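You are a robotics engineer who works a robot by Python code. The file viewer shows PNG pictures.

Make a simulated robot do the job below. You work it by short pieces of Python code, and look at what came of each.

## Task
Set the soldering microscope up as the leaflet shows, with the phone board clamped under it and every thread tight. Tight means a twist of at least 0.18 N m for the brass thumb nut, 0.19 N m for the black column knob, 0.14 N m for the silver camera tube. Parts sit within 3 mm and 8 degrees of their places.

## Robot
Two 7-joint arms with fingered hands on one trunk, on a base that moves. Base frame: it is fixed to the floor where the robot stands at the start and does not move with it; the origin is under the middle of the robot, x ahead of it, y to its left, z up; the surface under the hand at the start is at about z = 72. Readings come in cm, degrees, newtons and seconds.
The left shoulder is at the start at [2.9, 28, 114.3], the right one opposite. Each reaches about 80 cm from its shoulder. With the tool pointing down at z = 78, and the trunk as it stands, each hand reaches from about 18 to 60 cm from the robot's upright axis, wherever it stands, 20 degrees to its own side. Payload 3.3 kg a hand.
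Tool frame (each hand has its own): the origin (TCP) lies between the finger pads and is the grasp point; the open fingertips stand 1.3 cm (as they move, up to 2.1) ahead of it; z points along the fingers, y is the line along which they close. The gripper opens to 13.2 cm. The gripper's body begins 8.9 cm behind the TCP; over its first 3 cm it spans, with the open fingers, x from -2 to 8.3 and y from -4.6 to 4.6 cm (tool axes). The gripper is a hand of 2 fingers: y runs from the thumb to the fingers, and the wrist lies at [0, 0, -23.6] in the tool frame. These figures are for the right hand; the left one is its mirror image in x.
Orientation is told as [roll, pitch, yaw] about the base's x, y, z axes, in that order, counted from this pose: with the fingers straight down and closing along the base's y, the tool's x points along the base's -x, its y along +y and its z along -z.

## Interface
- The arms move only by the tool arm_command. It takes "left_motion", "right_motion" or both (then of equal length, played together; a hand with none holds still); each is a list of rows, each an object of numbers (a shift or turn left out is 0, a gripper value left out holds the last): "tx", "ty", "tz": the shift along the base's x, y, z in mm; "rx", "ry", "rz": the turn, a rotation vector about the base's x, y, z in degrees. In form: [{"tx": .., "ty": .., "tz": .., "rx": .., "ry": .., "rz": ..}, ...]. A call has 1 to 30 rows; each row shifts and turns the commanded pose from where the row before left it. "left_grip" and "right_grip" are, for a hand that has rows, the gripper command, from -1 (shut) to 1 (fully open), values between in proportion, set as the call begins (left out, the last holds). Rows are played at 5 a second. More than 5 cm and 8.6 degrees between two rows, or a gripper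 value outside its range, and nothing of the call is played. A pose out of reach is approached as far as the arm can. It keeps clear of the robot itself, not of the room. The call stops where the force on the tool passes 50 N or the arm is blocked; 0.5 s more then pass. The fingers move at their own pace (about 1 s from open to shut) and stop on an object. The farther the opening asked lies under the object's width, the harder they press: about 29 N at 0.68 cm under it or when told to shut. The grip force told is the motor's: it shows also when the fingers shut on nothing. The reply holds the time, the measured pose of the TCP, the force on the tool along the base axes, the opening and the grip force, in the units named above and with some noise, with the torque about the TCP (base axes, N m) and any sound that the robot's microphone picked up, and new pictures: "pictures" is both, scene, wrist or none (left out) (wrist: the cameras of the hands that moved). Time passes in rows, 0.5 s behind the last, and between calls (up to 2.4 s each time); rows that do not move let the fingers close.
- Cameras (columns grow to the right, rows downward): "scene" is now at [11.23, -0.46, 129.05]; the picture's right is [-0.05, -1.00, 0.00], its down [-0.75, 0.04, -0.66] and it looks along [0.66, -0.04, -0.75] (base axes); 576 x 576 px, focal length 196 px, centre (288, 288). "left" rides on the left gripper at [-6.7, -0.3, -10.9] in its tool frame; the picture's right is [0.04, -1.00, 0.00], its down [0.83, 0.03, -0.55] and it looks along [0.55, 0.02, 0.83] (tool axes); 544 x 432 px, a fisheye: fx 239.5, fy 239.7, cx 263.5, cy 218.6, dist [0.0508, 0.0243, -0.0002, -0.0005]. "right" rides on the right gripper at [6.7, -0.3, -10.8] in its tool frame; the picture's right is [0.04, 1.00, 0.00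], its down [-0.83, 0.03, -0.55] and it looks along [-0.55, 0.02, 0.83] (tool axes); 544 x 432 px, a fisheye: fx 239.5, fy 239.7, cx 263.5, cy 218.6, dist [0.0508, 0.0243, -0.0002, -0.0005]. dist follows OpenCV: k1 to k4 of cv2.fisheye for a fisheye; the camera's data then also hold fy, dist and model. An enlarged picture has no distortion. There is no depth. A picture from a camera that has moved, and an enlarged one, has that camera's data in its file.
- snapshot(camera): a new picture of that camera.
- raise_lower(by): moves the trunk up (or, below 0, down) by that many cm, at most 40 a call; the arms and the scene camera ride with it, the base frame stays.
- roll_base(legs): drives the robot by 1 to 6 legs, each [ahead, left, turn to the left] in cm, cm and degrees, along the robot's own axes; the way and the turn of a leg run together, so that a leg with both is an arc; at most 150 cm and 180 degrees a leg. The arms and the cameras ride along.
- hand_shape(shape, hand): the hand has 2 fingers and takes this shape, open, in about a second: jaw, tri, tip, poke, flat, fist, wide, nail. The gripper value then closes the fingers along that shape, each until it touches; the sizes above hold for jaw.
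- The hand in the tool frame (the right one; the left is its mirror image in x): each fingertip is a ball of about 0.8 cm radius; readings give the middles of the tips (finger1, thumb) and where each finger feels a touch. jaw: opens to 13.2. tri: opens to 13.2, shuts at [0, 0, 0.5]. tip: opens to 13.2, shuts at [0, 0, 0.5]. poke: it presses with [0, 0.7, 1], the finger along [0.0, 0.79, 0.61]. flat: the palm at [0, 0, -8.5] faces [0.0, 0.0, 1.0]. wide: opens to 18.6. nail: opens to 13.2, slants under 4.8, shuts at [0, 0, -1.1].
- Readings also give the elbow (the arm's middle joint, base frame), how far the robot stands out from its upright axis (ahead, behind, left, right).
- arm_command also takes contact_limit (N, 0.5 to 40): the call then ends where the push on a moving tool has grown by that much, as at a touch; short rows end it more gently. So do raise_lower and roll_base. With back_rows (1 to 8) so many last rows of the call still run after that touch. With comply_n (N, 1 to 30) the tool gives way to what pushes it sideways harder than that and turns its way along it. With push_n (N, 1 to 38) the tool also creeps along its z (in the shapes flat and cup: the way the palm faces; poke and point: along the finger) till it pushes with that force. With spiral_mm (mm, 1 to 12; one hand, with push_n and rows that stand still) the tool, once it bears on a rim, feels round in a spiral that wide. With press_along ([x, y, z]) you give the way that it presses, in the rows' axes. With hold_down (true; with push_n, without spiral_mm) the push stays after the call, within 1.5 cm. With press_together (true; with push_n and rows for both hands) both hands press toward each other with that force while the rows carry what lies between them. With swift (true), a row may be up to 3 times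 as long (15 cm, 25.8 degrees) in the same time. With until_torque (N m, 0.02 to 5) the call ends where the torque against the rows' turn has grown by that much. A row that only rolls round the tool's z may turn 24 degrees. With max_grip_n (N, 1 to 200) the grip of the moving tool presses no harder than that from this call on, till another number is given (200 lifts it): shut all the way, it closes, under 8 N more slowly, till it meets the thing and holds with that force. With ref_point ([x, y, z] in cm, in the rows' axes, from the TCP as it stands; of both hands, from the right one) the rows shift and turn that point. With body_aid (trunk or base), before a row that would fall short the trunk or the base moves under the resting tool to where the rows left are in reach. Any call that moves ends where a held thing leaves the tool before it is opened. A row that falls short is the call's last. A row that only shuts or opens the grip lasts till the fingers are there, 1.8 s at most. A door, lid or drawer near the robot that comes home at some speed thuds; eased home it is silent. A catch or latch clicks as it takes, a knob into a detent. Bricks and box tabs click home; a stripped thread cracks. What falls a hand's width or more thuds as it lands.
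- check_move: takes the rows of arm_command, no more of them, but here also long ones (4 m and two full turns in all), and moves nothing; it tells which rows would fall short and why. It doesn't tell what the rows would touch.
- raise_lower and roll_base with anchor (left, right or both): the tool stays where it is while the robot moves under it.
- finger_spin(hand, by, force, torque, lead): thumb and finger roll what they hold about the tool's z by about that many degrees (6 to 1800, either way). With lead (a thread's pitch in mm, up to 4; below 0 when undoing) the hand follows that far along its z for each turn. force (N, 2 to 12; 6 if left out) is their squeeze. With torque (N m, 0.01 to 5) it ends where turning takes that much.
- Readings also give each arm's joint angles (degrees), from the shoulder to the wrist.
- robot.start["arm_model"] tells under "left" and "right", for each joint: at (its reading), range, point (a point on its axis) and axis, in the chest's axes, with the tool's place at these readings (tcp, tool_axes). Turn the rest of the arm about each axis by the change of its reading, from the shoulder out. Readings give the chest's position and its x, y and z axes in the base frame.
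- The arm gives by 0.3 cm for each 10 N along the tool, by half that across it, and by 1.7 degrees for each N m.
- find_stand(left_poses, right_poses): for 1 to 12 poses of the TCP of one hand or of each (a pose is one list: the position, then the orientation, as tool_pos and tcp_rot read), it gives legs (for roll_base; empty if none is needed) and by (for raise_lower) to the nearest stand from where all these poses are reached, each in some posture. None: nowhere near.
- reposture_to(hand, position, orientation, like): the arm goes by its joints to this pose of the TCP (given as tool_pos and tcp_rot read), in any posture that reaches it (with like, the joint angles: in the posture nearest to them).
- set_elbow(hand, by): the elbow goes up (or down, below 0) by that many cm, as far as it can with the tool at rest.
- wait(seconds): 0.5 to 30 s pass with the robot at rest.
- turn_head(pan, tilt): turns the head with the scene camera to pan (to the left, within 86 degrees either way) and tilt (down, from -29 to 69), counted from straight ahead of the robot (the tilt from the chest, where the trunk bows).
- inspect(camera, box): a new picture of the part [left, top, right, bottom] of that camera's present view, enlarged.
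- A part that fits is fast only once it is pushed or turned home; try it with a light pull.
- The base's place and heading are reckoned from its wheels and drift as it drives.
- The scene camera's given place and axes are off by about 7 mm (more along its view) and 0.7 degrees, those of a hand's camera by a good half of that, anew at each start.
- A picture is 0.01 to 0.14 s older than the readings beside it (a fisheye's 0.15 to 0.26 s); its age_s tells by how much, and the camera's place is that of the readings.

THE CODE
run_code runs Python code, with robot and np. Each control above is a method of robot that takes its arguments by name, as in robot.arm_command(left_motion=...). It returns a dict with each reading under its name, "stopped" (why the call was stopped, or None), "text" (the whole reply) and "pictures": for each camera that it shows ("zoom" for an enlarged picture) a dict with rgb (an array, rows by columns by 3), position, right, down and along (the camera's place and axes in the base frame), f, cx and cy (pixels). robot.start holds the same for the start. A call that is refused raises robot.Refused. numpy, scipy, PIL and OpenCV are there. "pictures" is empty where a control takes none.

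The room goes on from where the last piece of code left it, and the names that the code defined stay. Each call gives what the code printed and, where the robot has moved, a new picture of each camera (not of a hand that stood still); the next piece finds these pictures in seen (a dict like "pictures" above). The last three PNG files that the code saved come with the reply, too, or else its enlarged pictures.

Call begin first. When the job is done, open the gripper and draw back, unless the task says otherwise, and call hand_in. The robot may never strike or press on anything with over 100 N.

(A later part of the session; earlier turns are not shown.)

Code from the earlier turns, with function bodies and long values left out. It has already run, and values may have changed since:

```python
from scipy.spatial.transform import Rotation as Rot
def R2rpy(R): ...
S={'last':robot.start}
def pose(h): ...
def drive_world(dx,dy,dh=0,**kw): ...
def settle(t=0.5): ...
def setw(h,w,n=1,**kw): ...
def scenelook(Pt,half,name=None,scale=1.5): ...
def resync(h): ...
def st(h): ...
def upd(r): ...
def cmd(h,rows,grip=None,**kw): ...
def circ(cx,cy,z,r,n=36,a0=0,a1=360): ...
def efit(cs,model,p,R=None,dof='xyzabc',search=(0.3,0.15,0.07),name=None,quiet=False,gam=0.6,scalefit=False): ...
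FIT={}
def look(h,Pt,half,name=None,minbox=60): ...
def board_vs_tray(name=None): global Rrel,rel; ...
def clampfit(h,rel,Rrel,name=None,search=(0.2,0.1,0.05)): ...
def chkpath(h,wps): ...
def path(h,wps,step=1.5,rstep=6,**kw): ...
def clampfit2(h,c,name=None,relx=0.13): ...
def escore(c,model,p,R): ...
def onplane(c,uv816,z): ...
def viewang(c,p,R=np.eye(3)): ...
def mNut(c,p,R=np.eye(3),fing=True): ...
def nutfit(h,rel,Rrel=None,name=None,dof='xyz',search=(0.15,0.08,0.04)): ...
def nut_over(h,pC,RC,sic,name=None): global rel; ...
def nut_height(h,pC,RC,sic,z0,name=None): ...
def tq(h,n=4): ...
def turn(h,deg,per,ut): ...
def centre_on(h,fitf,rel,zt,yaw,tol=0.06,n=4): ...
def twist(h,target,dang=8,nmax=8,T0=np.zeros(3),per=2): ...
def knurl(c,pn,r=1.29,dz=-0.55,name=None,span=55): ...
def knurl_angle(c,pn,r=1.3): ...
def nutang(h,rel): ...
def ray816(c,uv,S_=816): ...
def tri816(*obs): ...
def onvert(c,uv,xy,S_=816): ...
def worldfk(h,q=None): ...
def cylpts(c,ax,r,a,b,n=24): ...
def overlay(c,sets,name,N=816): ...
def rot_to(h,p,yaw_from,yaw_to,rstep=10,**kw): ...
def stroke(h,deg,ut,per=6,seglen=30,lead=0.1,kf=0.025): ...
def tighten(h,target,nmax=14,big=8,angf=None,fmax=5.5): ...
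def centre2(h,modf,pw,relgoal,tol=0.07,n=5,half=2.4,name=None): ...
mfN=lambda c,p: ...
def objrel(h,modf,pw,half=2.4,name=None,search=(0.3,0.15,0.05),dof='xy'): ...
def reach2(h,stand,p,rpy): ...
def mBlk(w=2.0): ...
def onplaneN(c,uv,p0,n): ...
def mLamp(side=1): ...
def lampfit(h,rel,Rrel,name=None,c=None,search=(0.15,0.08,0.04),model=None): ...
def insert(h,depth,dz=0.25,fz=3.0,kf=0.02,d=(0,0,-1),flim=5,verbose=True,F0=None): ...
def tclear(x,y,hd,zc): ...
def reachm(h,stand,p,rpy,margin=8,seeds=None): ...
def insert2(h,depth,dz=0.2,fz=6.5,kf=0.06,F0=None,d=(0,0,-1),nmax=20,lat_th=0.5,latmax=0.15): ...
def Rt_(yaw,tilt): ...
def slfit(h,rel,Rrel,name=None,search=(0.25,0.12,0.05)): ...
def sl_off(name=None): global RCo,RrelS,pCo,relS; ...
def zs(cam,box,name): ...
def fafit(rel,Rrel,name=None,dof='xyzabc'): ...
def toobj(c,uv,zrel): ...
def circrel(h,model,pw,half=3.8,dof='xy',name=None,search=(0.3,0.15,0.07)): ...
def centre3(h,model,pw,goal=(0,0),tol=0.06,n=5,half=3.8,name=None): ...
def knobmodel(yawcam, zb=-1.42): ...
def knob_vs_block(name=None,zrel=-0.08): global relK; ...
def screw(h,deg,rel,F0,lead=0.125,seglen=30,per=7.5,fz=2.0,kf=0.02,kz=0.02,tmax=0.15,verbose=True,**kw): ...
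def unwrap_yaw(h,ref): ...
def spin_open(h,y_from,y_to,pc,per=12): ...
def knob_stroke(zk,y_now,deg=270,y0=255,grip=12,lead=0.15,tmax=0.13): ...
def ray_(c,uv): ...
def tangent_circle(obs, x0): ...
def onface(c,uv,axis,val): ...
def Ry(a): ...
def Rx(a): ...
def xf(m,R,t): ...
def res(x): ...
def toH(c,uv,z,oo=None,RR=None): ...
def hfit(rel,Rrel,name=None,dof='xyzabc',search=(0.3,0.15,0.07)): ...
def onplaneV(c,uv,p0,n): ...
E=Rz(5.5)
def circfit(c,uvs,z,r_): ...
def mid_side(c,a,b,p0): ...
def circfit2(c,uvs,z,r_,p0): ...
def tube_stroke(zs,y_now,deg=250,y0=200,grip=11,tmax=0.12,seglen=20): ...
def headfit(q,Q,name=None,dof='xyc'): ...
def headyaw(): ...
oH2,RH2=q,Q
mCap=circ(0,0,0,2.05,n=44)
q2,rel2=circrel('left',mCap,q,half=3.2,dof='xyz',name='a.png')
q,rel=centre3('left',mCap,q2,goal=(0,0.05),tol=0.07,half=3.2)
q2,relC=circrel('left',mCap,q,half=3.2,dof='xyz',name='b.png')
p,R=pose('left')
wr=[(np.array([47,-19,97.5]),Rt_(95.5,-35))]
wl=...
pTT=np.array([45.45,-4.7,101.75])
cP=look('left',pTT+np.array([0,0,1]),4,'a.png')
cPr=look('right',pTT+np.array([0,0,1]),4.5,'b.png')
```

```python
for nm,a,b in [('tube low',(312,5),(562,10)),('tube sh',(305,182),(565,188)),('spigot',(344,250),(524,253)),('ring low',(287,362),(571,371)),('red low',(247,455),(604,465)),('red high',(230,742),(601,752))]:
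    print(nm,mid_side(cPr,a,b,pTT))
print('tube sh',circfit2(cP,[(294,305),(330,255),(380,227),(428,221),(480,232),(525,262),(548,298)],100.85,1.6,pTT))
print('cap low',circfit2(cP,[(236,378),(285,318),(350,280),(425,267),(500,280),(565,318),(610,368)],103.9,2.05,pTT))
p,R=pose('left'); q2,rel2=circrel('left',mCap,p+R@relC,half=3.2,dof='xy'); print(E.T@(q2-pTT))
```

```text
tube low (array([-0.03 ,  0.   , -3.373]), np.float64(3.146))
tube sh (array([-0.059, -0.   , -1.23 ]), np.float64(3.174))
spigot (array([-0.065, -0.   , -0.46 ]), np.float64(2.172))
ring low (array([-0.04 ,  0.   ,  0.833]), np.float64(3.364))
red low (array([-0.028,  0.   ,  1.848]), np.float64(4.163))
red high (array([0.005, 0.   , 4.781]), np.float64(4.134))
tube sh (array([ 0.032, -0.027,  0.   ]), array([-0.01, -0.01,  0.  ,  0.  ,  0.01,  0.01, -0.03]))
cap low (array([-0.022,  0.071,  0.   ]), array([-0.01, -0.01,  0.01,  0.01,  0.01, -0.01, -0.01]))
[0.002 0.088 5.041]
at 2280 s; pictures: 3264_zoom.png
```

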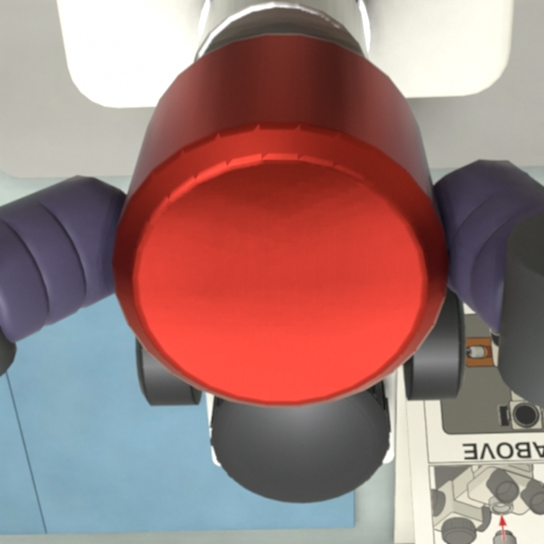

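```python
d=E@np.array([-0.12,-0.1,-0.95]); ax=E@np.array([0,-1.4,0])
cmd('left',[{'tx':d[0]*5,'ty':d[1]*5,'tz':d[2]*5,'rx':ax[0]/2,'ry':ax[1]/2}]*2+[{},{}]); st('left')
cP=look('left',pTT+np.array([0,0,0.5]),3.2,'a.png')
cPr=look('right',pTT+np.array([0,0,0]),3.5,'b.png')
```

```text
left pos [45.5, -4.75, 105.12] rot [-0.3, 1.1, -173.6] F [0.0, 0.5, -0.9] T [0.03, 0.01, 0.0] w 3.71 gf 13.6 stop: None
   tips [[0.03, 2.58, 0.48], [0.02, -2.74, 0.47]] touch [[-0.06, 1.99, 0.47], [0.03, -2.11, 0.4]] sound None
at 2281 s; pictures: scene, left, a.png, b.png
```

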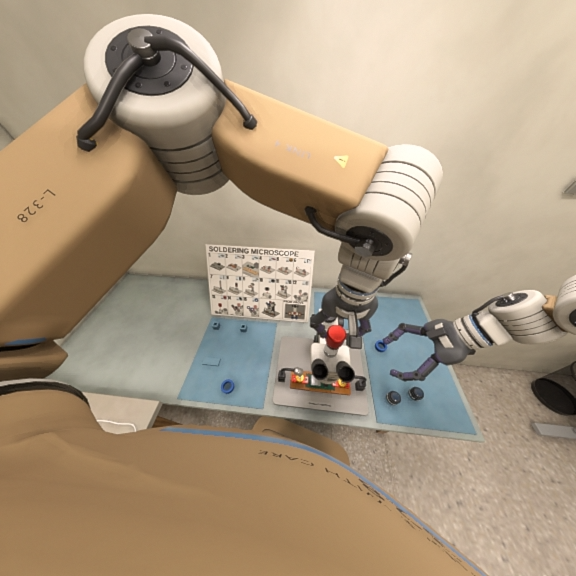

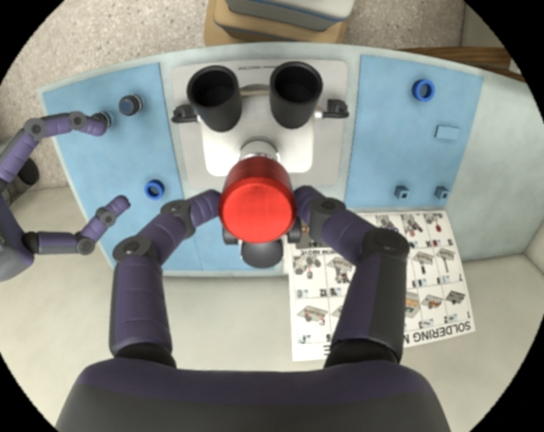

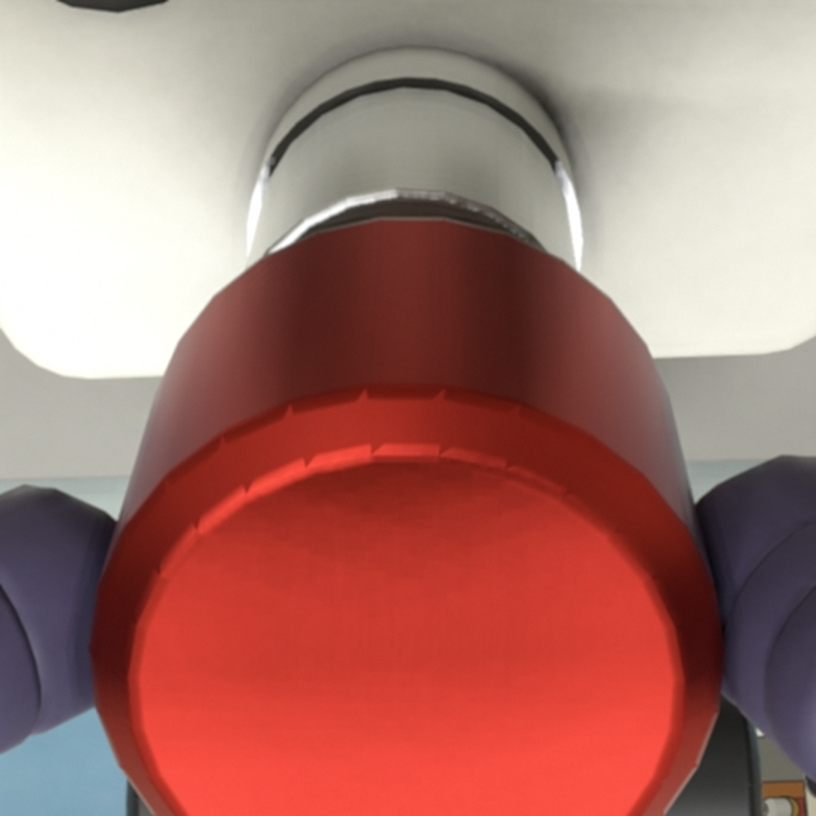

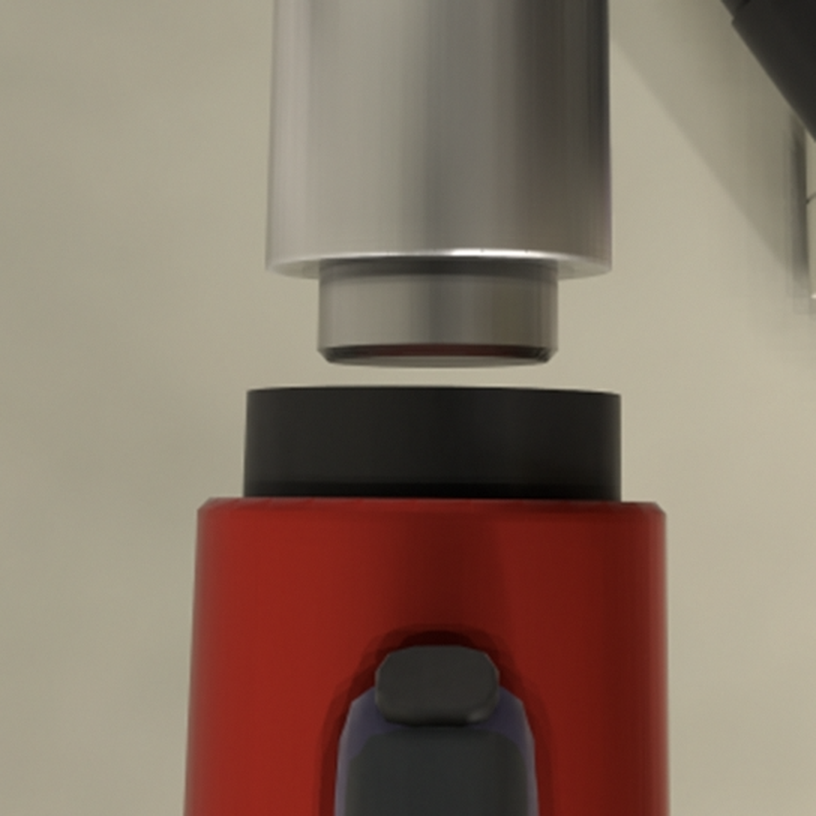

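```python
T0,F0=tq('left',4); print(T0,F0)
cmd('left',[{'tx':-0.4,'ty':-0.4},{}])
insert('left',1.5,dz=0.12,fz=3.0,F0=F0); st('left')
cP=look('left',pTT+np.array([0,0,0.5]),3.2,'a.png')
cPr=look('right',pTT+np.array([0,0,0]),3.5,'b.png')
```

```text
[0.018 0.005 0.01 ] [ 0.45  -0.325 -1.1  ]
  s 0.33 F [-0.6  1.1 -0.2] T [0.0, 0.01, -0.01] 
  s 0.32 F [-0.8  0.5 -0.7] T [-0.02, 0.02, 0.01] 
  s 0.49 F [-0.4  0.1  0.4] T [0.0, -0.04, 0.0] 
  s 0.49 F [-0.4 -0.3 -0.7] T [-0.03, 0.01, 0.02] 
  s 0.75 F [-0.6  1.  -0.3] T [-0.02, -0.02, 0.01] 
  s 0.81 F [-0.2 -0.4  1.8] T [-0.04, -0.02, 0.0] 
  s 0.84 F [-0.2 -1.4  2.2] T [-0.05, -0.01, 0.03] 
  s 0.99 F [-0.6  0.9  0.6] T [-0.01, -0.02, 0.01] 
  s 1.14 F [-0.8 -0.3  2.2] T [0.01, 0.0, 0.0] 
SOUND heard snap
  s 1.16 F [-0.8 -1.1  4.3] T [0.02, 0.0, -0.03] 
left pos [45.33, -4.65, 104.14] rot [-0.1, 1.3, -173.7] F [-0.4, -1.4, 3.2] T [0.02, 0.0, -0.03] w 3.7 gf 13.7 stop: None
   tips [[0.03, 2.58, 0.48], [0.01, -2.56, 0.4]] touch [[0.03, 2.08, 0.45], [0.09, -2.03, 0.37]] sound None
at 2291 s; pictures: scene, left, a.png, b.png
```

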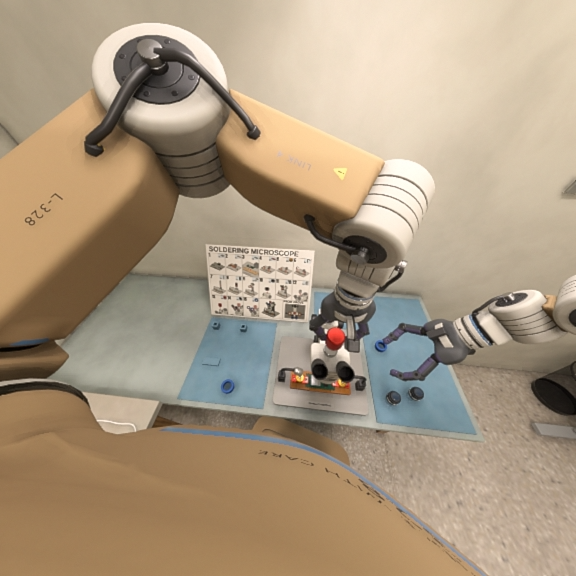

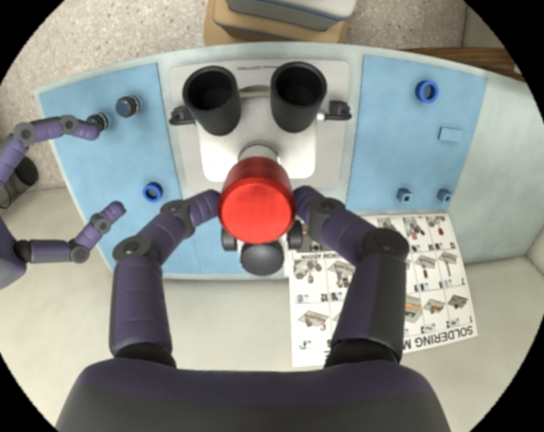

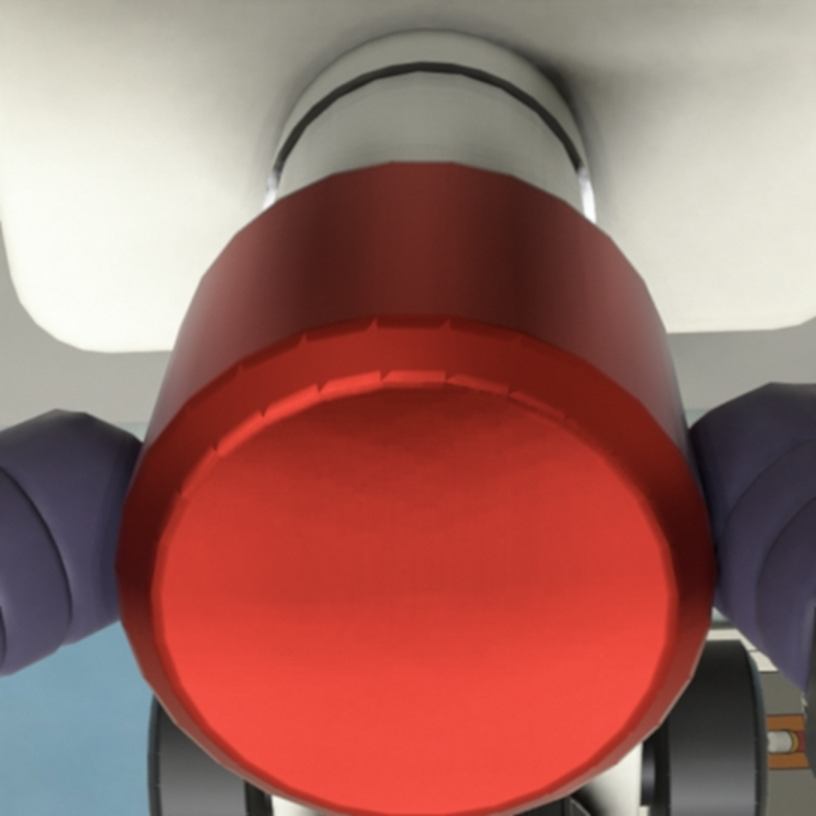

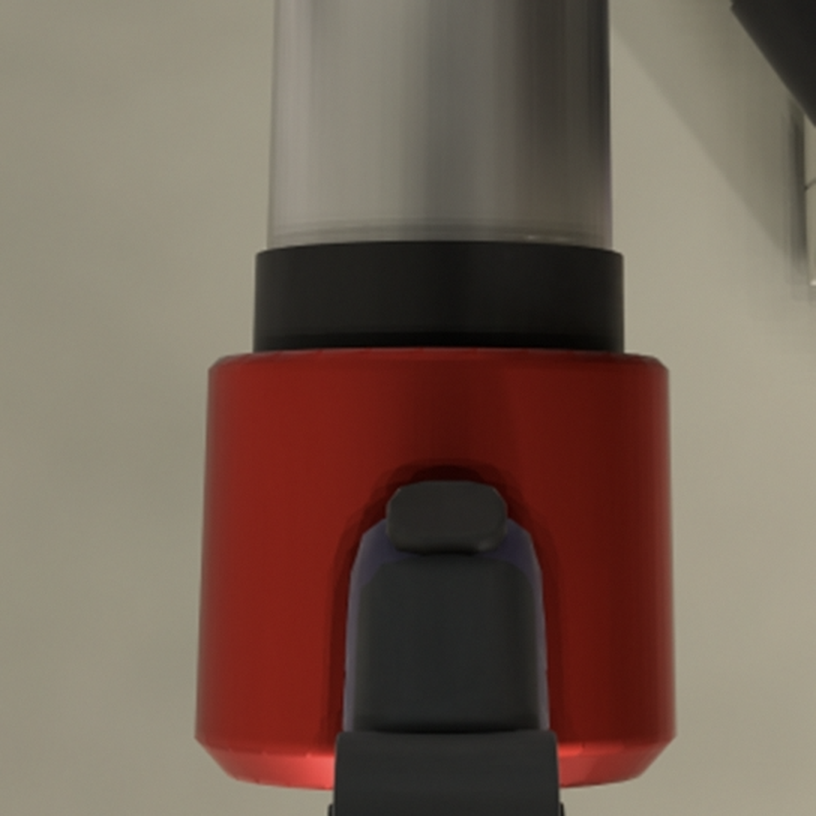

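```python
cmd('left',[{'tz':0.8},{}]); setw('left',6.0,n=3); st('left')
p,R=pose('left')
r=path('left',[(p+np.array([0,0,4]),R),(np.array([46,6,109]),Rt_(170,0)),(np.array([46,22,102]),Rt_(130,0)),(np.array([44,36,97]),Rt_(110,0))],step=1.5,contact_limit=6); st('left')
cPr=look('right',pTT+np.array([0,0,-2]),8,'b.png')
aT=RH2@Ry(35)@np.array([0,0,1.]); print('axis',aT)
mouth={s:oH2+RH2@np.array([4.78,s*2.89,12.53]) for s in (1,-1)}; print(mouth)
Rtilt=Rot.from_rotvec(np.cross([0,0,1],aT)/np.linalg.norm(np.cross([0,0,1],aT))*np.arccos(aT[2])).as_matrix()
def Rins(yaw): return Rtilt@Rt_(yaw,0)
print(R2rpy(Rins(96.4)))
for stn_ in [(0,0,0,120),(0,0,0,130),(0,0,0,140),(0,5,-15,130),(3,-5,20,130),(0,-10,0,130),(5,5,-20,130),(5,10,-20,140),(12.7,-0.25,-7.9,145)]:
    out=[]
    for Pp,R_ in [(mouth[1]+aT*8,Rins(96.4)),(mouth[-1]+aT*8,Rins(96.4)),(mouth[1]+aT*2,Rins(96.4)),(mouth[-1]+aT*2,Rins(96.4)),(np.array([43.9,-27.8,76.3]),Rt_(96,0)),(np.array([46.5,-34.9,76.3]),Rt_(96,0)),(np.array([61.9,-26.7,74]),Rt_(96,0))]:
        j,e=reachm('right',stn_,Pp,R_); out.append((round(e,1),j[3],j[4],j[5],j[6]))
    print(stn_,out)
```

```text
left pos [45.3, -4.61, 104.11] rot [-0.2, 1.3, -173.7] F [-0.1, -0.4, -0.7] T [0.0, 0.04, -0.01] w 6.04 gf 0.1 stop: None
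   tips [[-0.02, 3.82, 0.47], [0.03, -3.87, 0.43]] touch None sound None
left pos [44.15, 36.2, 97.09] rot [-0.2, 0.3, 110.2] F [0.2, 0.1, 0.5] T [0.05, -0.01, 0.04] w 6.04 gf 0.0 stop: None
   tips [[-0.02, 3.82, 0.47], [-0.08, -3.99, 0.41]] touch None sound None
axis [-0.584 -0.066  0.809]
{1: array([39.82 , -8.247, 99.022]), -1: array([39.176, -2.503, 99.022])}
[-36.   -0.   96.4]
(0, 0, 0, 120) [(0.0, 136, -73, -3, 36), (0.0, 125, -75, 0, 37), (0.0, 129, -72, -14, 30), (0.0, 118, -73, -10, 31), (0.0, 77, -47, 12, -37), (0.0, 65, -45, 20, -48), (6.2, 27, -37, 28, -48)]
(0, 0, 0, 130) [(0.0, 135, -75, -23, 46), (0.4, 125, -76, -18, 43), (0.0, 124, -71, -31, 33), (0.0, 114, -74, -26, 33), (0.0, 55, -38, 15, -41), (0.0, 35, -39, 27, -54), (9.5, 10, -30, 31, -48)]
(0, 0, 0, 140) [(0.0, 125, -76, -40, 45), (1.2, 115, -76, -36, 36), (0.0, 110, -65, -45, 23), (0.0, 100, -71, -42, 23), (2.0, 10, -32, 27, -51), (3.5, 23, -25, 22, -51), (14.0, 10, -20, 21, -45)]
(0, 5, -15, 130) [(0.0, 127, -64, -27, 15), (0.0, 120, -67, -23, 22), (0.0, 115, -57, -31, 3), (0.0, 109, -61, -28, 10), (2.4, 22, -42, 28, -60), (4.5, 13, -38, 33, -66), (14.5, 10, -27, 26, -53)]
(3, -5, 20, 130) [(3.2, 136, -76, -1, 71), (2.0, 135, -76, -6, 69), (1.1, 136, -76, -20, 72), (1.6, 127, -76, -17, 63), (0.0, 93, -36, -12, -25), (0.0, 87, -32, -5, -38), (1.7, 22, -33, 32, -40)]
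(0, -10, 0, 130) [(1.5, 115, -76, -17, 34), (3.9, 107, -76, -19, 24), (1.0, 104, -76, -27, 23), (3.3, 95, -76, -31, 11), (0.0, 47, -42, 17, -33), (0.0, 37, -41, 23, -44), (10.1, 12, -30, 25, -42)]
(5, 5, -20, 130) [(0.0, 134, -67, -28, 24), (0.5, 127, -76, -25, 27), (0.0, 122, -61, -34, 10), (0.1, 114, -76, -34, 14), (0.9, 23, -45, 27, -63), (3.1, 23, -39, 28, -66), (12.7, 12, -29, 23, -57)]
(5, 10, -20, 140) [(0.0, 128, -58, -50, 4), (0.0, 124, -67, -45, 22), (0.0, 114, -42, -49, -17), (0.0, 110, -53, -47, 0), (5.3, 23, -28, 18, -63), (7.9, 22, -24, 19, -65), (17.5, 22, -19, 12, -56)]
(12.7, -0.25, -7.9, 145) [(4.2, 129, -76, -52, 41), (5.4, 121, -76, -52, 31), (1.8, 113, -76, -59, 32), (2.8, 104, -76, -62, 18), (0.2, 13, -30, 17, -54), (1.6, 22, -24, 16, -56), (11.3, 22, -20, 11, -48)]
at 2313 s; pictures: scene, left, b.png
```

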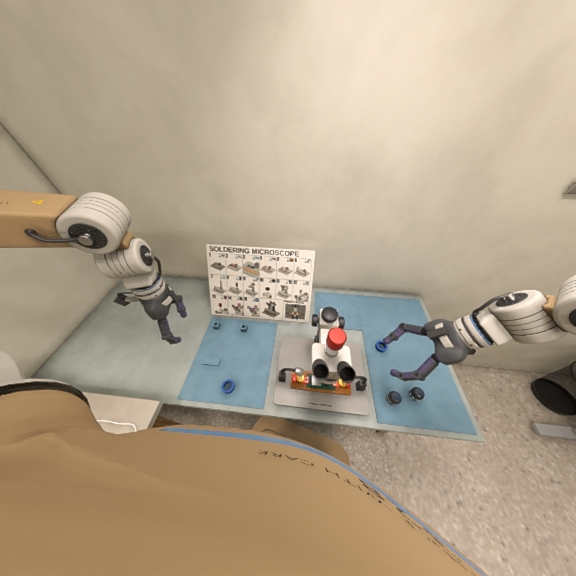

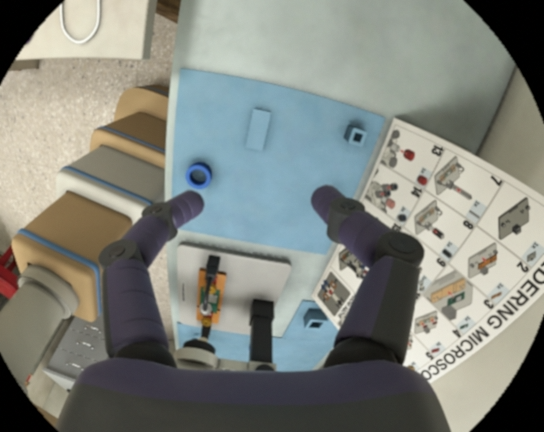

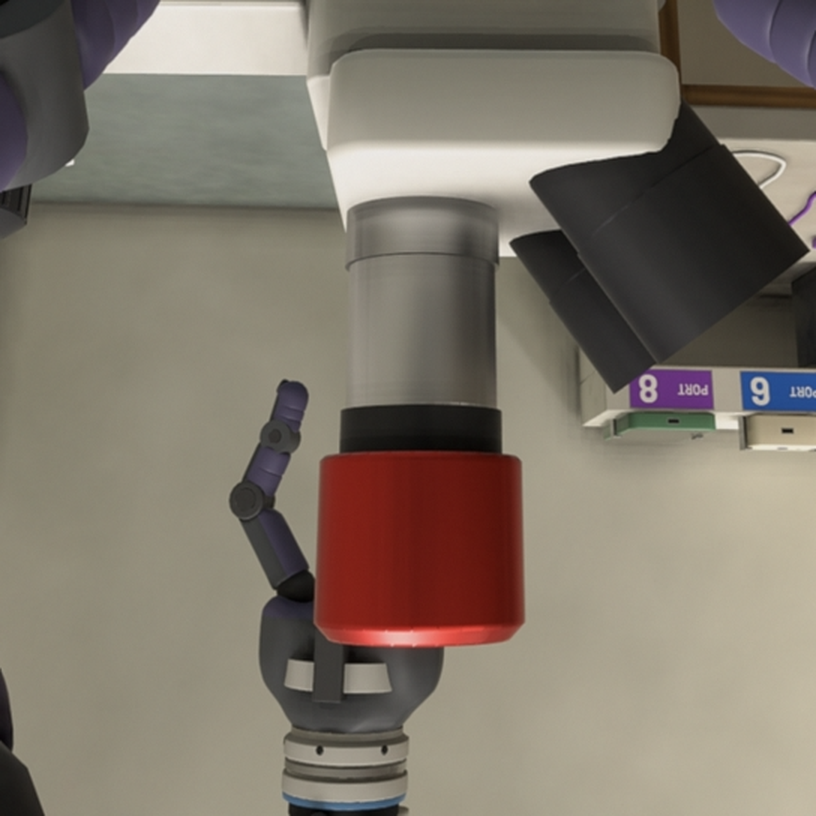

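```python
wr=[(np.array([48,-30,92]),Rt_(96,-20)),(np.array([51,-40,84]),Rt_(96,-20)),(np.array([52,-41,77]),Rt_(110,-35))]
print(chkpath('right',wr))
r=path('right',wr[:2],step=2,rstep=6); settle(0.6)
cE0=look('right',np.array([45.2,-31.5,75]),7,'c.png')
r=path('right',wr[2:],step=1.5,rstep=6,contact_limit=5); settle(0.6); st('right')
cE1=look('right',np.array([46.5,-34.9,75]),4,'a.png')
cU1=look('right',np.array([61.9,-26.7,73.5]),3.5,'b.png')
```

```text
(6, 'right hand would fall short: row 6 (row 6: joint 3 at its end (1 is at the shoulder); short by 3.4 cm and 9.0 degrees; the last pose is in reach with the trunk moved by -10.0 cm; with body_aid the robot looks for a place from which the rows are in reach)\nright fingertips at the last pose, as now bent (base frame): [[48.2, -42.0, 76.5], [55.7, -39.3, 76.6]]')
right hand would fall short: row 2 (row 2: joint 3 at its end (1 is at the shoulder); short by 3.4 cm and 10.0 degrees; the last pose is in reach with the trunk moved by -10.0 cm; with body_aid the robot looks for a place from which the rows are in reach)
right fingertips at the last pose, as now bent (base frame): [[48.1, -42.0, 76.6], [55.6, -39.4, 76.7]]
Traceback (most recent call last):
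  File "code283", line 5, in <module>
    r=path('right',wr[2:],step=1.5,rstep=6,contact_limit=5); settle(0.6); st('right')
  File "code108", line 3, in path
    if not t.startswith('every row'): print(t[:500]); raise RuntimeError('unreachable')
                                                      ^^^^^^^^^^^^^^^^^^^^^^^^^^^^^^^^^
RuntimeError: unreachable
at 2317 s; pictures: scene, right, c.png
```

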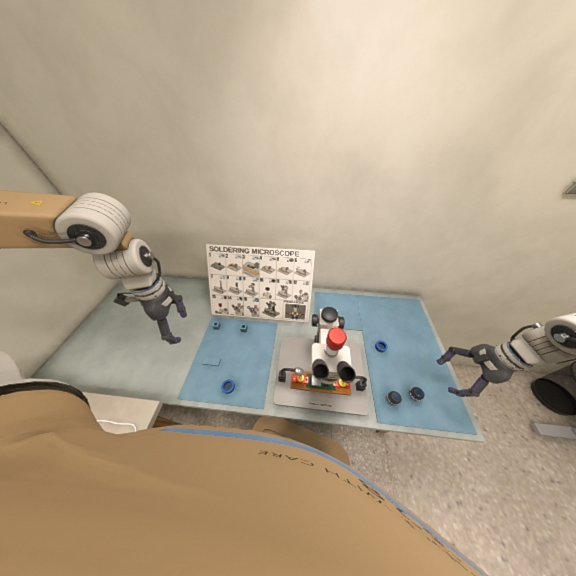

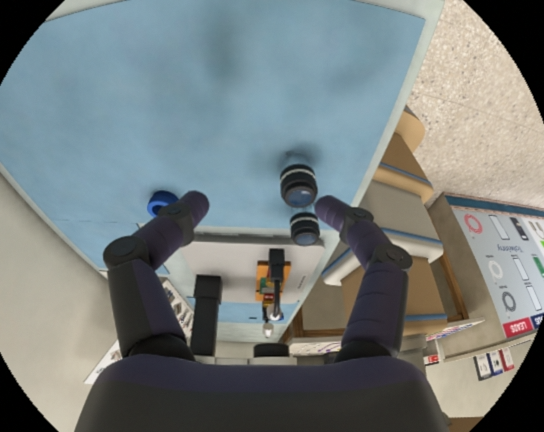

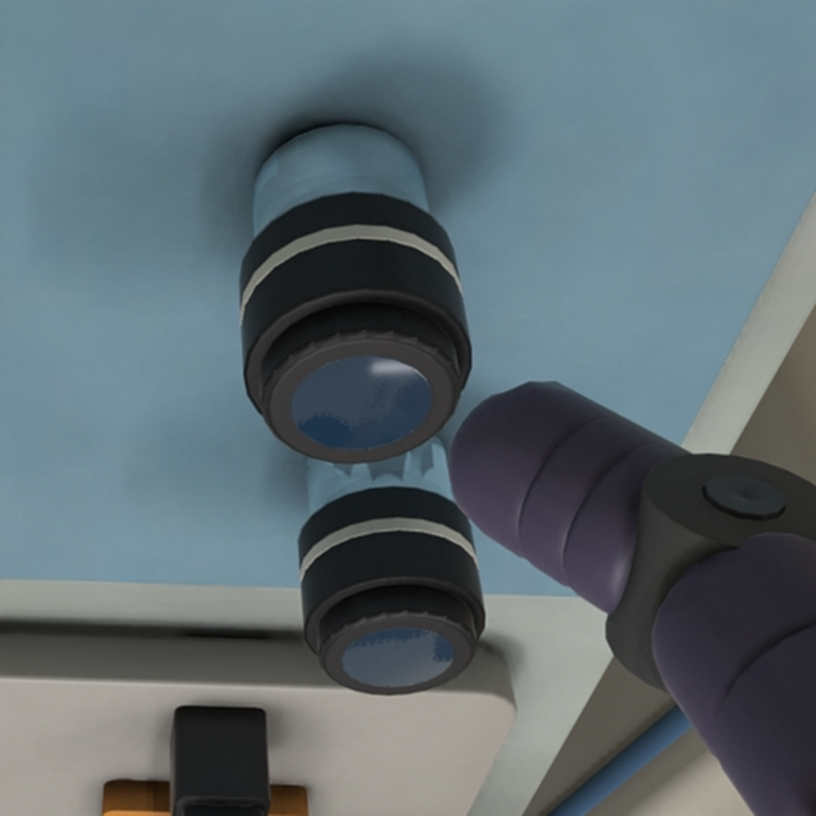

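```python
wr=[(np.array([58,-35,81]),Rt_(96,-25))]
print(chkpath('right',wr))
r=path('right',wr,step=2,rstep=6); settle(0.6)
cU1=look('right',np.array([61.9,-26.7,73.5]),3.5,'b.png')
cE1=look('right',np.array([45.2,-31.5,75]),7,'a.png')
cU2=look('left',np.array([37.4,24.6,73.5]),3.5,'c.png')
```

```text
(1, 'right hand would fall short: row 1 (row 1: joint 3 at its end (1 is at the shoulder); short by 1.4 cm and 1.0 degrees; the last pose is in reach with the trunk moved by -15.0 cm; with body_aid the robot looks for a place from which the rows are in reach)\nright fingertips at the last pose, as now bent (base frame): [[54.0, -35.2, 80.6], [61.9, -34.4, 80.6]]')
right hand would fall short: row 1 (row 1: joint 3 at its end (1 is at the shoulder); short by 1.4 cm and 1.0 degrees; the last pose is in reach with the trunk moved by -15.0 cm; with body_aid the robot looks for a place from which the rows are in reach)
right fingertips at the last pose, as now bent (base frame): [[54.0, -35.2, 80.6], [61.9, -34.4, 80.6]]
Traceback (most recent call last):
  File "code284", line 3, in <module>
    r=path('right',wr,step=2,rstep=6); settle(0.6)
  File "code108", line 3, in path
    if not t.startswith('every row'): print(t[:500]); raise RuntimeError('unreachable')
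                                                      ^^^^^^^^^^^^^^^^^^^^^^^^^^^^^^^^^
RuntimeError: unreachable
at 2317 s; pictures: scene
```

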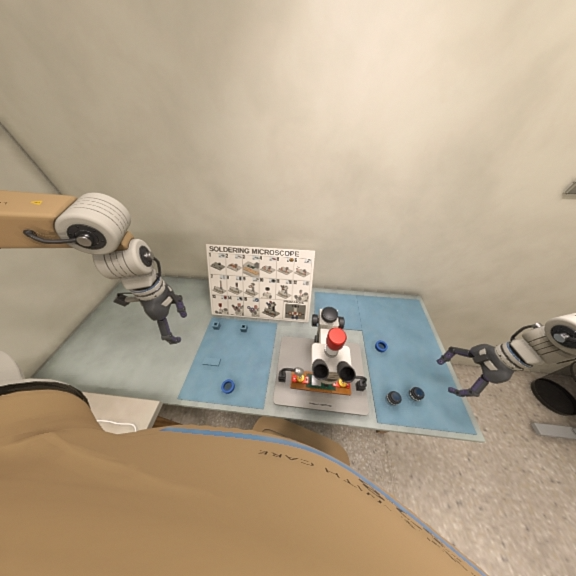

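```python
for stn_ in [(0,0,-5,122),(-2,0,-5,120),(-2,0,-8,118),(0,3,-10,120),(-3,-2,-5,118),(-2,-2,-8,122)]:
    out=[]
    for Pp,R_ in [(mouth[1]+aT*8,Rins(96.4)),(mouth[-1]+aT*8,Rins(96.4)),(mouth[1]+aT*2,Rins(96.4)),(mouth[-1]+aT*2,Rins(96.4)),(np.array([43.9,-27.8,76.3]),Rt_(96,0)),(np.array([46.5,-34.9,76.3]),Rt_(96,0))]:
        j,e=reachm('right',stn_,Pp,R_); out.append((round(e,1),j[3],j[4]))
    o2=[]
    for Pp,R_ in [(mouth[-1]+aT*9,Rins(96.4)),(mouth[-1]+aT*3,Rins(96.4)),(np.array([37.4,24.6,74]),Rt_(96,0)),(np.array([38,10,96]),Rt_(96,35))]:
        j,e=reachm('left',stn_,Pp,R_); o2.append((round(e,1),j[3],j[4]))
    print(stn_,out,o2)
print(S['last']['stands out'])
```

```text
(0, 0, -5, 122) [(0.0, 131, -72), (0.0, 121, -73), (0.0, 123, -69), (0.0, 113, -71), (0.0, 63, -45), (0.0, 47, -46)] [(2.3, 113, -76), (2.3, 108, -76), (0.0, 96, -47), (0.0, 120, -41)]
(-2, 0, -5, 120) [(0.0, 126, -71), (0.0, 116, -72), (0.0, 119, -67), (0.0, 109, -69), (0.0, 58, -47), (0.0, 35, -50)] [(1.6, 108, -76), (1.6, 104, -76), (0.0, 94, -48), (0.0, 115, -42)]
(-2, 0, -8, 118) [(0.0, 122, -69), (0.0, 112, -71), (0.0, 115, -66), (0.0, 106, -68), (0.0, 54, -48), (0.2, 22, -57)] [(0.9, 107, -76), (0.9, 105, -76), (0.0, 101, -51), (0.0, 120, -45)]
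(0, 3, -10, 120) [(0.0, 130, -68), (0.0, 122, -70), (0.0, 122, -65), (0.0, 114, -68), (0.0, 55, -46), (0.2, 21, -55)] [(2.6, 109, -76), (2.5, 106, -76), (0.0, 104, -50), (0.0, 125, -43)]
(-3, -2, -5, 118) [(0.0, 119, -71), (0.0, 109, -72), (0.0, 113, -67), (0.0, 102, -69), (0.0, 56, -49), (0.0, 33, -53)] [(0.3, 107, -76), (0.3, 104, -76), (0.0, 94, -50), (0.0, 113, -45)]
(-2, -2, -8, 122) [(0.0, 120, -69), (0.0, 109, -73), (0.0, 112, -66), (0.2, 100, -76), (0.0, 43, -48), (0.8, 16, -53)] [(0.7, 114, -76), (0.6, 110, -76), (0.0, 95, -45), (0.0, 119, -41)]
[51.1, 30.1, 62.0, 50.2]
at 2317 s; pictures: none, as the robot has not moved
```

```python
r=path('right',[(np.array([52,-38,95]),Rt_(96,0))],step=2,rstep=6)
r=drive_world(0-12.73,0+0.25,-4+7.9); print(r['stopped'],r['robot x, y, heading'],r['chest position'])
r=robot.raise_lower(by=120.5-r['chest position'][2]); upd(r); print(r['stopped'],r['chest position'])
resync('left'); resync('right'); st('left'); st('right')
r=robot.turn_head(pan=-5,tilt=40); upd(r)
scenelook(np.array([42,-5,98]),10,'a.png')
```

```text
base [-0.28, -0.29, -3.5] None [0.35, -0.15, 128.74]
None [-0.28, -0.29, -3.5] [0.35, -0.15, 128.74]
None [0.72, -0.2, 120.65]
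left pos [28.47, 38.63, 88.77] rot [-0.2, 0.1, 114.2] F [-0.2, 0.6, 0.5] T [0.0, 0.01, -0.04] w 6.04 gf 0.1 stop: None
   tips [[-0.02, 3.82, 0.47], [-0.05, -3.97, 0.54]] touch None sound None
right pos [41.95, -34.8, 86.99] rot [0.1, -0.2, 99.9] F [0.8, 0.0, -0.8] T [-0.03, 0.01, -0.01] w 6.18 gf 0.1 stop: None
   tips [[-0.01, 3.88, 0.59], [-0.01, -4.02, 0.56]] touch None sound None
at 2324 s; pictures: scene, right, left, a.png
```

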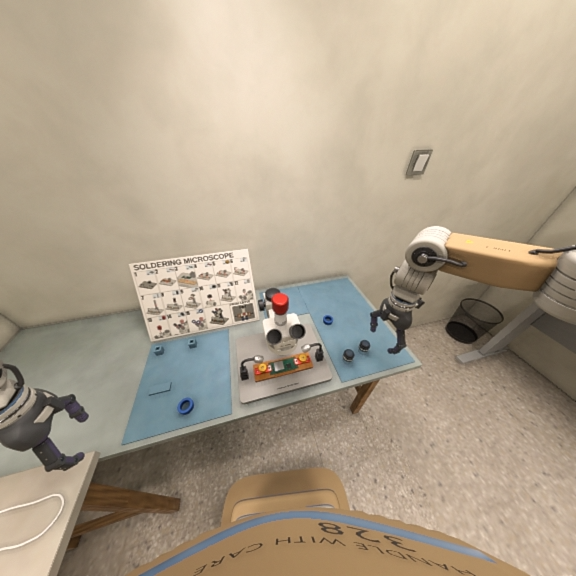

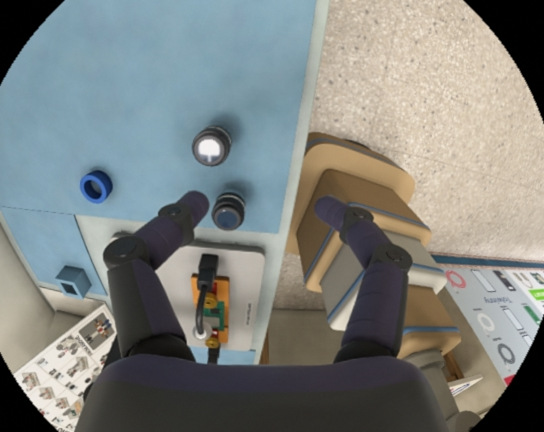

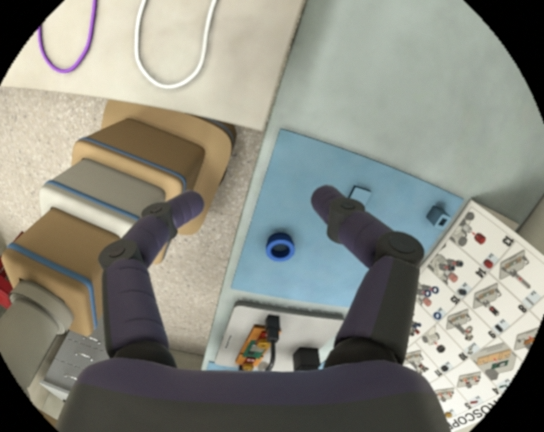

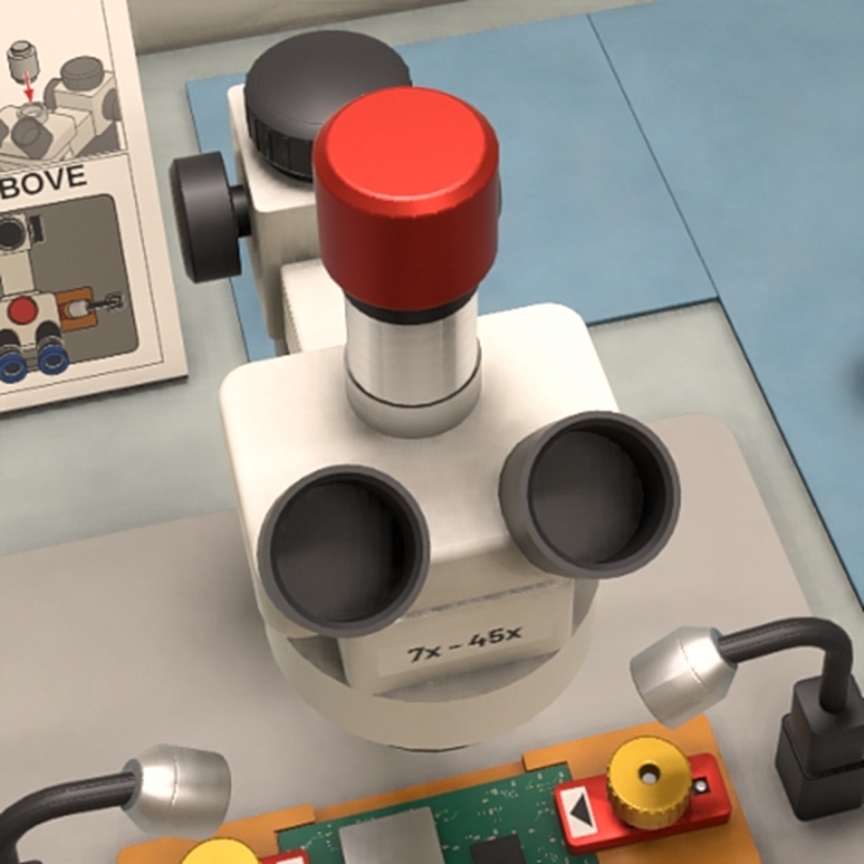

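```python
wl=[(np.array([34,25,97]),Rt_(100,15)),(np.array([37,11,96.8]),Rt_(96.4,35))]
print(chkpath('left',wl))
wr=[(np.array([44,-29,83]),Rt_(96.4,0))]
print(chkpath('right',wr+[(np.array([43.9,-27.8,76.3]),Rt_(96.4,0)),(np.array([42,-27.8,90]),Rt_(96.4,0)),(np.array([35,-20,105]),Rins(96.4)),(mouth[-1]+aT*8,Rins(96.4)),(mouth[-1]+aT*2,Rins(96.4))]))
r=path('left',wl,step=2,rstep=6); st('left')
r=path('right',wr,step=2,rstep=6); settle(0.6); st('right')
cE2=look('right',np.array([43.9,-27.8,76]),3.6,'a.png')
cL=look('left',np.array([38.5,-2.5,100]),6,'b.png')
```

```text
(4, 'every row is in reach\nleft fingertips at the last pose, as now bent (base frame): [[33.3, 10.2, 96.4], [41.0, 11.1, 96.4]]')
(9, 'right hand would fall short: row 6 (row 6: joint 4 at its end (1 is at the shoulder); short by 1.3 cm and 3.0 degrees; another posture of the arm reaches the last pose; with body_aid the robot looks for a place from which the rows are in reach)\nright fingertips at the last pose, as now bent (base frame): [[35.2, -3.0, 97.9], [41.5, -2.3, 102.6]]')
left pos [36.9, 10.96, 96.7] rot [0.3, 34.9, 96.6] F [0.3, -0.4, 0.8] T [-0.01, -0.02, 0.04] w 6.04 gf 0.0 stop: None
   tips [[-0.02, 3.82, 0.47], [-0.05, -3.97, 0.54]] touch None sound None
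right pos [44.0, -28.91, 83.17] rot [0.0, -0.1, 96.6] F [-0.7, -0.4, -0.2] T [0.0, 0.0, 0.0] w 6.18 gf 0.1 stop: None
   tips [[-0.01, 3.88, 0.59], [-0.01, -4.02, 0.56]] touch None sound None
at 2330 s; pictures: scene, right, left, a.png, b.png
```

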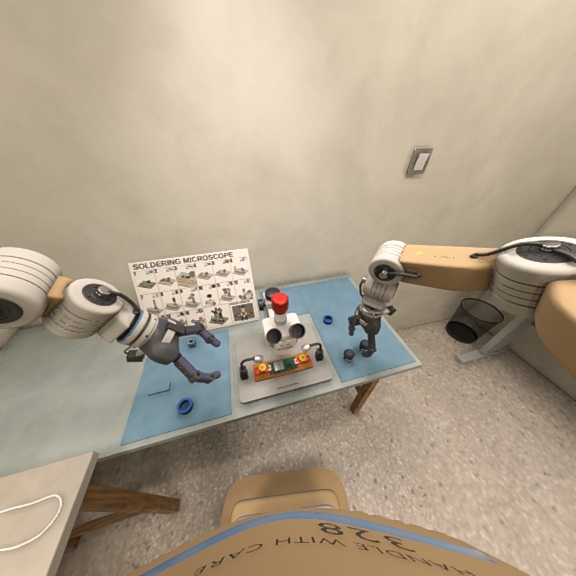

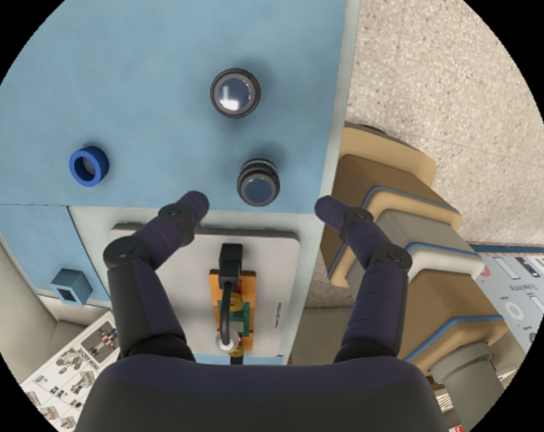

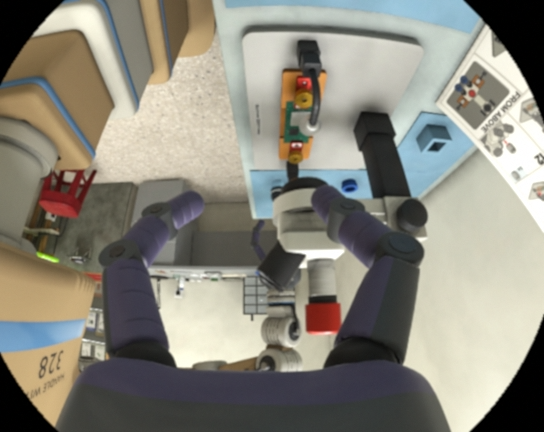

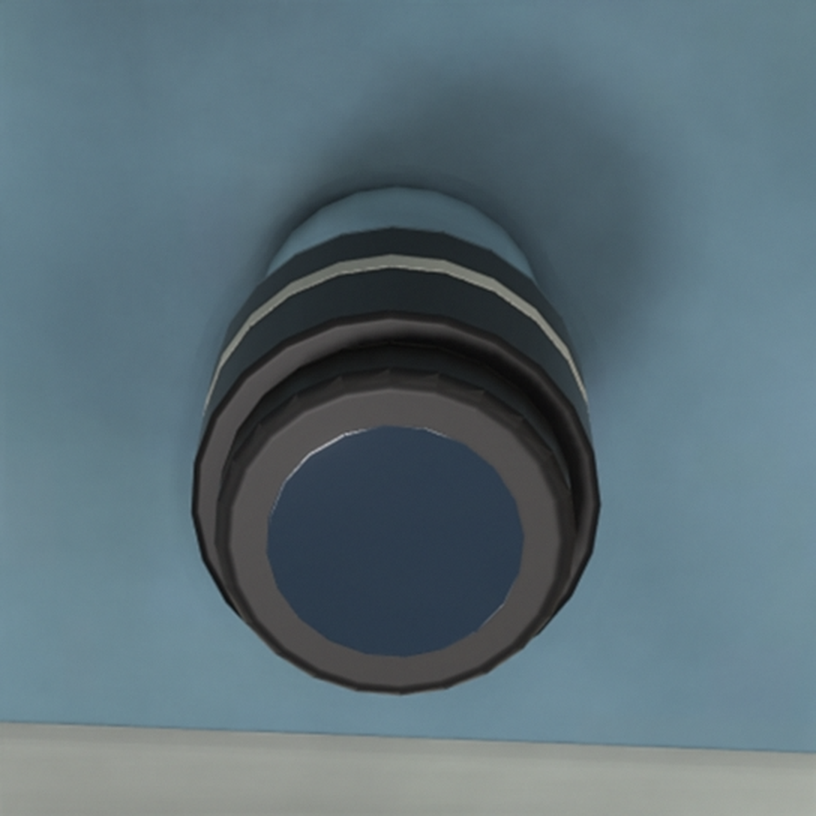

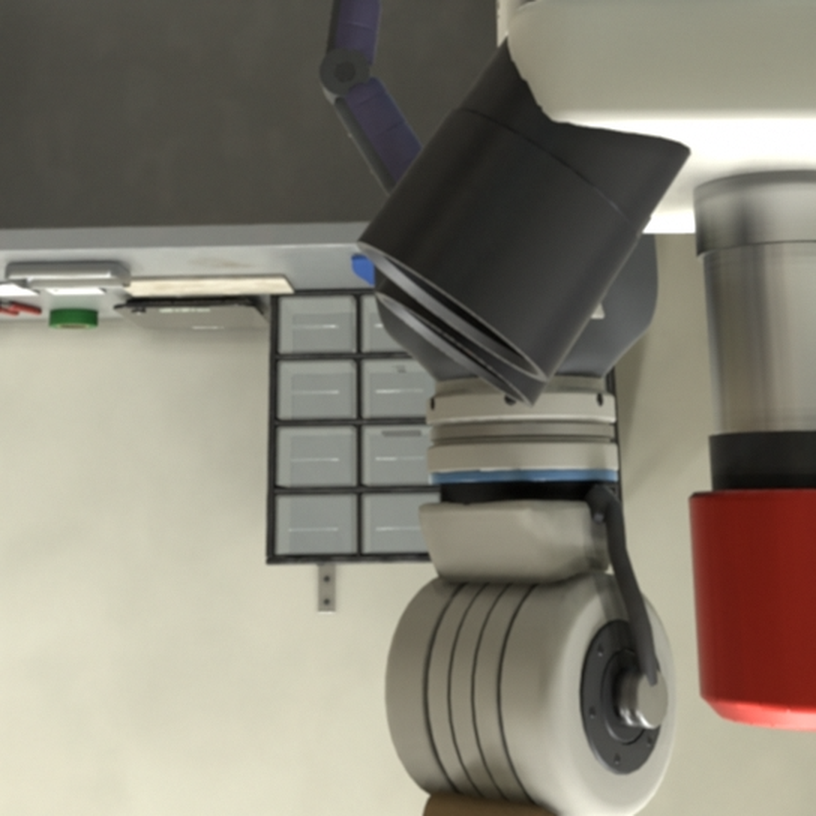

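```python
def ang_radius(c,uvL,uvR):
    (b1,d1),(b2,d2)=ray_(c,uvL),ray_(c,uvR)
    a1=np.arctan2(d1[1],d1[0]); a2=np.arctan2(d2[1],d2[0]); return abs(a1-a2)/2,(a1+a2)/2
def profile(c,bot,barL,barR,bodL,bodR,pts,top):
    C0=ray_(c,bot); # camera centre from two rays
    (b1,d1),(b2,d2)=ray_(c,(0,0)),ray_(c,(800,800))
    A_=np.c_[d1,-d2]; t=np.linalg.lstsq(A_,b2-b1,rcond=None)[0]; cam=b1+t[0]*d1
    ha,az=ang_radius(c,barL,barR); near=onplane(c,bot,72.45); dn=np.linalg.norm((near-cam)[:2])
    D=dn/(1-np.sin(ha)); rb=D*np.sin(ha); u=np.array([np.cos(az),np.sin(az)]); cen=cam[:2]+u*D
    hb,_=ang_radius(c,bodL,bodR); rB=D*np.sin(hb)
    print('centre',cen,'r barrel',rb,'r body',rB,'z',[onvert(c,uv,cen-u*rB)[2].round(2) for uv in pts],'top',onvert(c,top,cen)[2])
    return cen
profile(cE0,(340,124),(254,200),(427,190),(242,340),(470,335),[(350,193),(353,232),(358,290)],(361,402))
mEt=circ(0,0,0,1.03,n=32)
for z in [77.4,77.6]:
    q,_R,*_=efit([cE2],mEt,onplane(cE2,(395,541),z),np.eye(3),dof='xys',search=(0.1,0.05)); print(FIT['sc']*1.03)
    a=onplane(cE2,(192,500),z-0.8); b=onplane(cE2,(601,505),z-0.8); print((a+b)/2,np.linalg.norm(a-b)/2)
print(onplane(cE2,(400,187),72.45))
```

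```text
centre [ 46.736 -34.436] r barrel 1.4956213224312676 r body 1.7974486178195492 z [np.float64(74.57), np.float64(75.47), np.float64(76.74)] top 77.34755532098599
fit [ 44.033 -27.361  77.4  ] rpy [0. 0. 0.] sc 1.052 inl 32/32 med 0.009
1.0834403877423866
[ 44.03 -27.38  76.6 ] 1.8047244089297179
fit [ 44.045 -27.461  77.6  ] rpy [0. 0. 0.] sc 1.040 inl 32/32 med 0.009
1.0708389070432818
[ 44.042 -27.475  76.8  ] 1.784571749958135
[ 44.249 -28.855  72.45 ]
at 2330 s; pictures: none, as the robot has not moved
```

```python
mEt=circ(0,0,0,1.08,n=32)
def pick_eye(xy,yaw=96.4):
    r=path('right',[(np.array([xy[0],xy[1],80.5]),Rt_(yaw,0))],step=1.5)
    settle(0.5); q,rel=circrel('right',mEt,np.array([xy[0],xy[1],77.4]),half=2.6,dof='xy',search=(0.25,0.1,0.05)); print(q)
    r=path('right',[(np.array([q[0],q[1],76.4]),Rt_(yaw,0))],step=0.8,contact_limit=4); settle(0.5); st('right')
    q2,rel2=circrel('right',mEt,q,half=2.6,dof='xyz',name='a.png',search=(0.2,0.1,0.05)); print(q2,rel2)
    q,rel=centre3('right',mEt,np.array([q2[0],q2[1],77.4]),goal=(0,0.08),tol=0.06,half=2.6)
    setw('right',4.2,n=2); r=cmd('right',[{}]*4,grip=-1,max_grip_n=16); st('right')
    q2,relE=circrel('right',mEt,q,half=2.6,dof='xy',name='b.png',search=(0.2,0.1,0.05)); print(q2,relE)
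    p,R=pose('right')
    r=path('right',[(p+np.array([0,0,7]),R)],step=0.8); settle(0.5); st('right')
    p,R=pose('right'); print(circrel('right',mEt,p+R@relE,half=2.8,dof='xy',name='c.png',search=(0.2,0.1,0.05)))
    return relE
relE=pick_eye([44.05,-27.37])
```

```text
[ 44.071 -27.269  77.4  ]
right pos [44.03, -27.38, 76.24] rot [0.0, -0.1, 96.6] F [0.7, 0.6, -0.3] T [-0.05, 0.01, -0.01] w 6.18 gf 0.0 stop: None
   tips [[-0.01, 3.88, 0.59], [-0.01, -4.02, 0.56]] touch None sound None
[ 44.065 -27.408  77.505] [ 0.1    0.05  -1.196]
 rel [ 0.035  0.045 -1.091] obj [ 44.063 -27.344  77.4  ]
right pos [44.04, -27.4, 76.18] rot [0.0, -0.1, 96.5] F [0.0, 0.8, 0.1] T [-0.01, -0.02, 0.0] w 3.1 gf 15.8 stop: None
   tips [[0.0, 2.3, 0.53], [0.01, -2.33, 0.36]] touch [[0.02, 1.8, 0.5], [-0.01, -1.82, 0.38]] sound None
[ 43.973 -27.332  77.4  ] [-0.032  0.098 -1.131]
right pos [44.08, -27.65, 83.18] rot [0.0, -0.1, 96.6] F [-0.6, 1.1, -0.3] T [0.01, -0.01, -0.02] w 3.1 gf 16.3 stop: None
   tips [[0.0, 2.3, 0.53], [0.01, -2.33, 0.36]] touch [[0.01, 1.77, 0.53], [-0.01, -1.82, 0.44]] sound None
(array([ 44.004, -27.474,  84.311]), array([-0.047,  0.099, -1.102]))
at 2339 s; pictures: scene, right, a.png, b.png, c.png
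```

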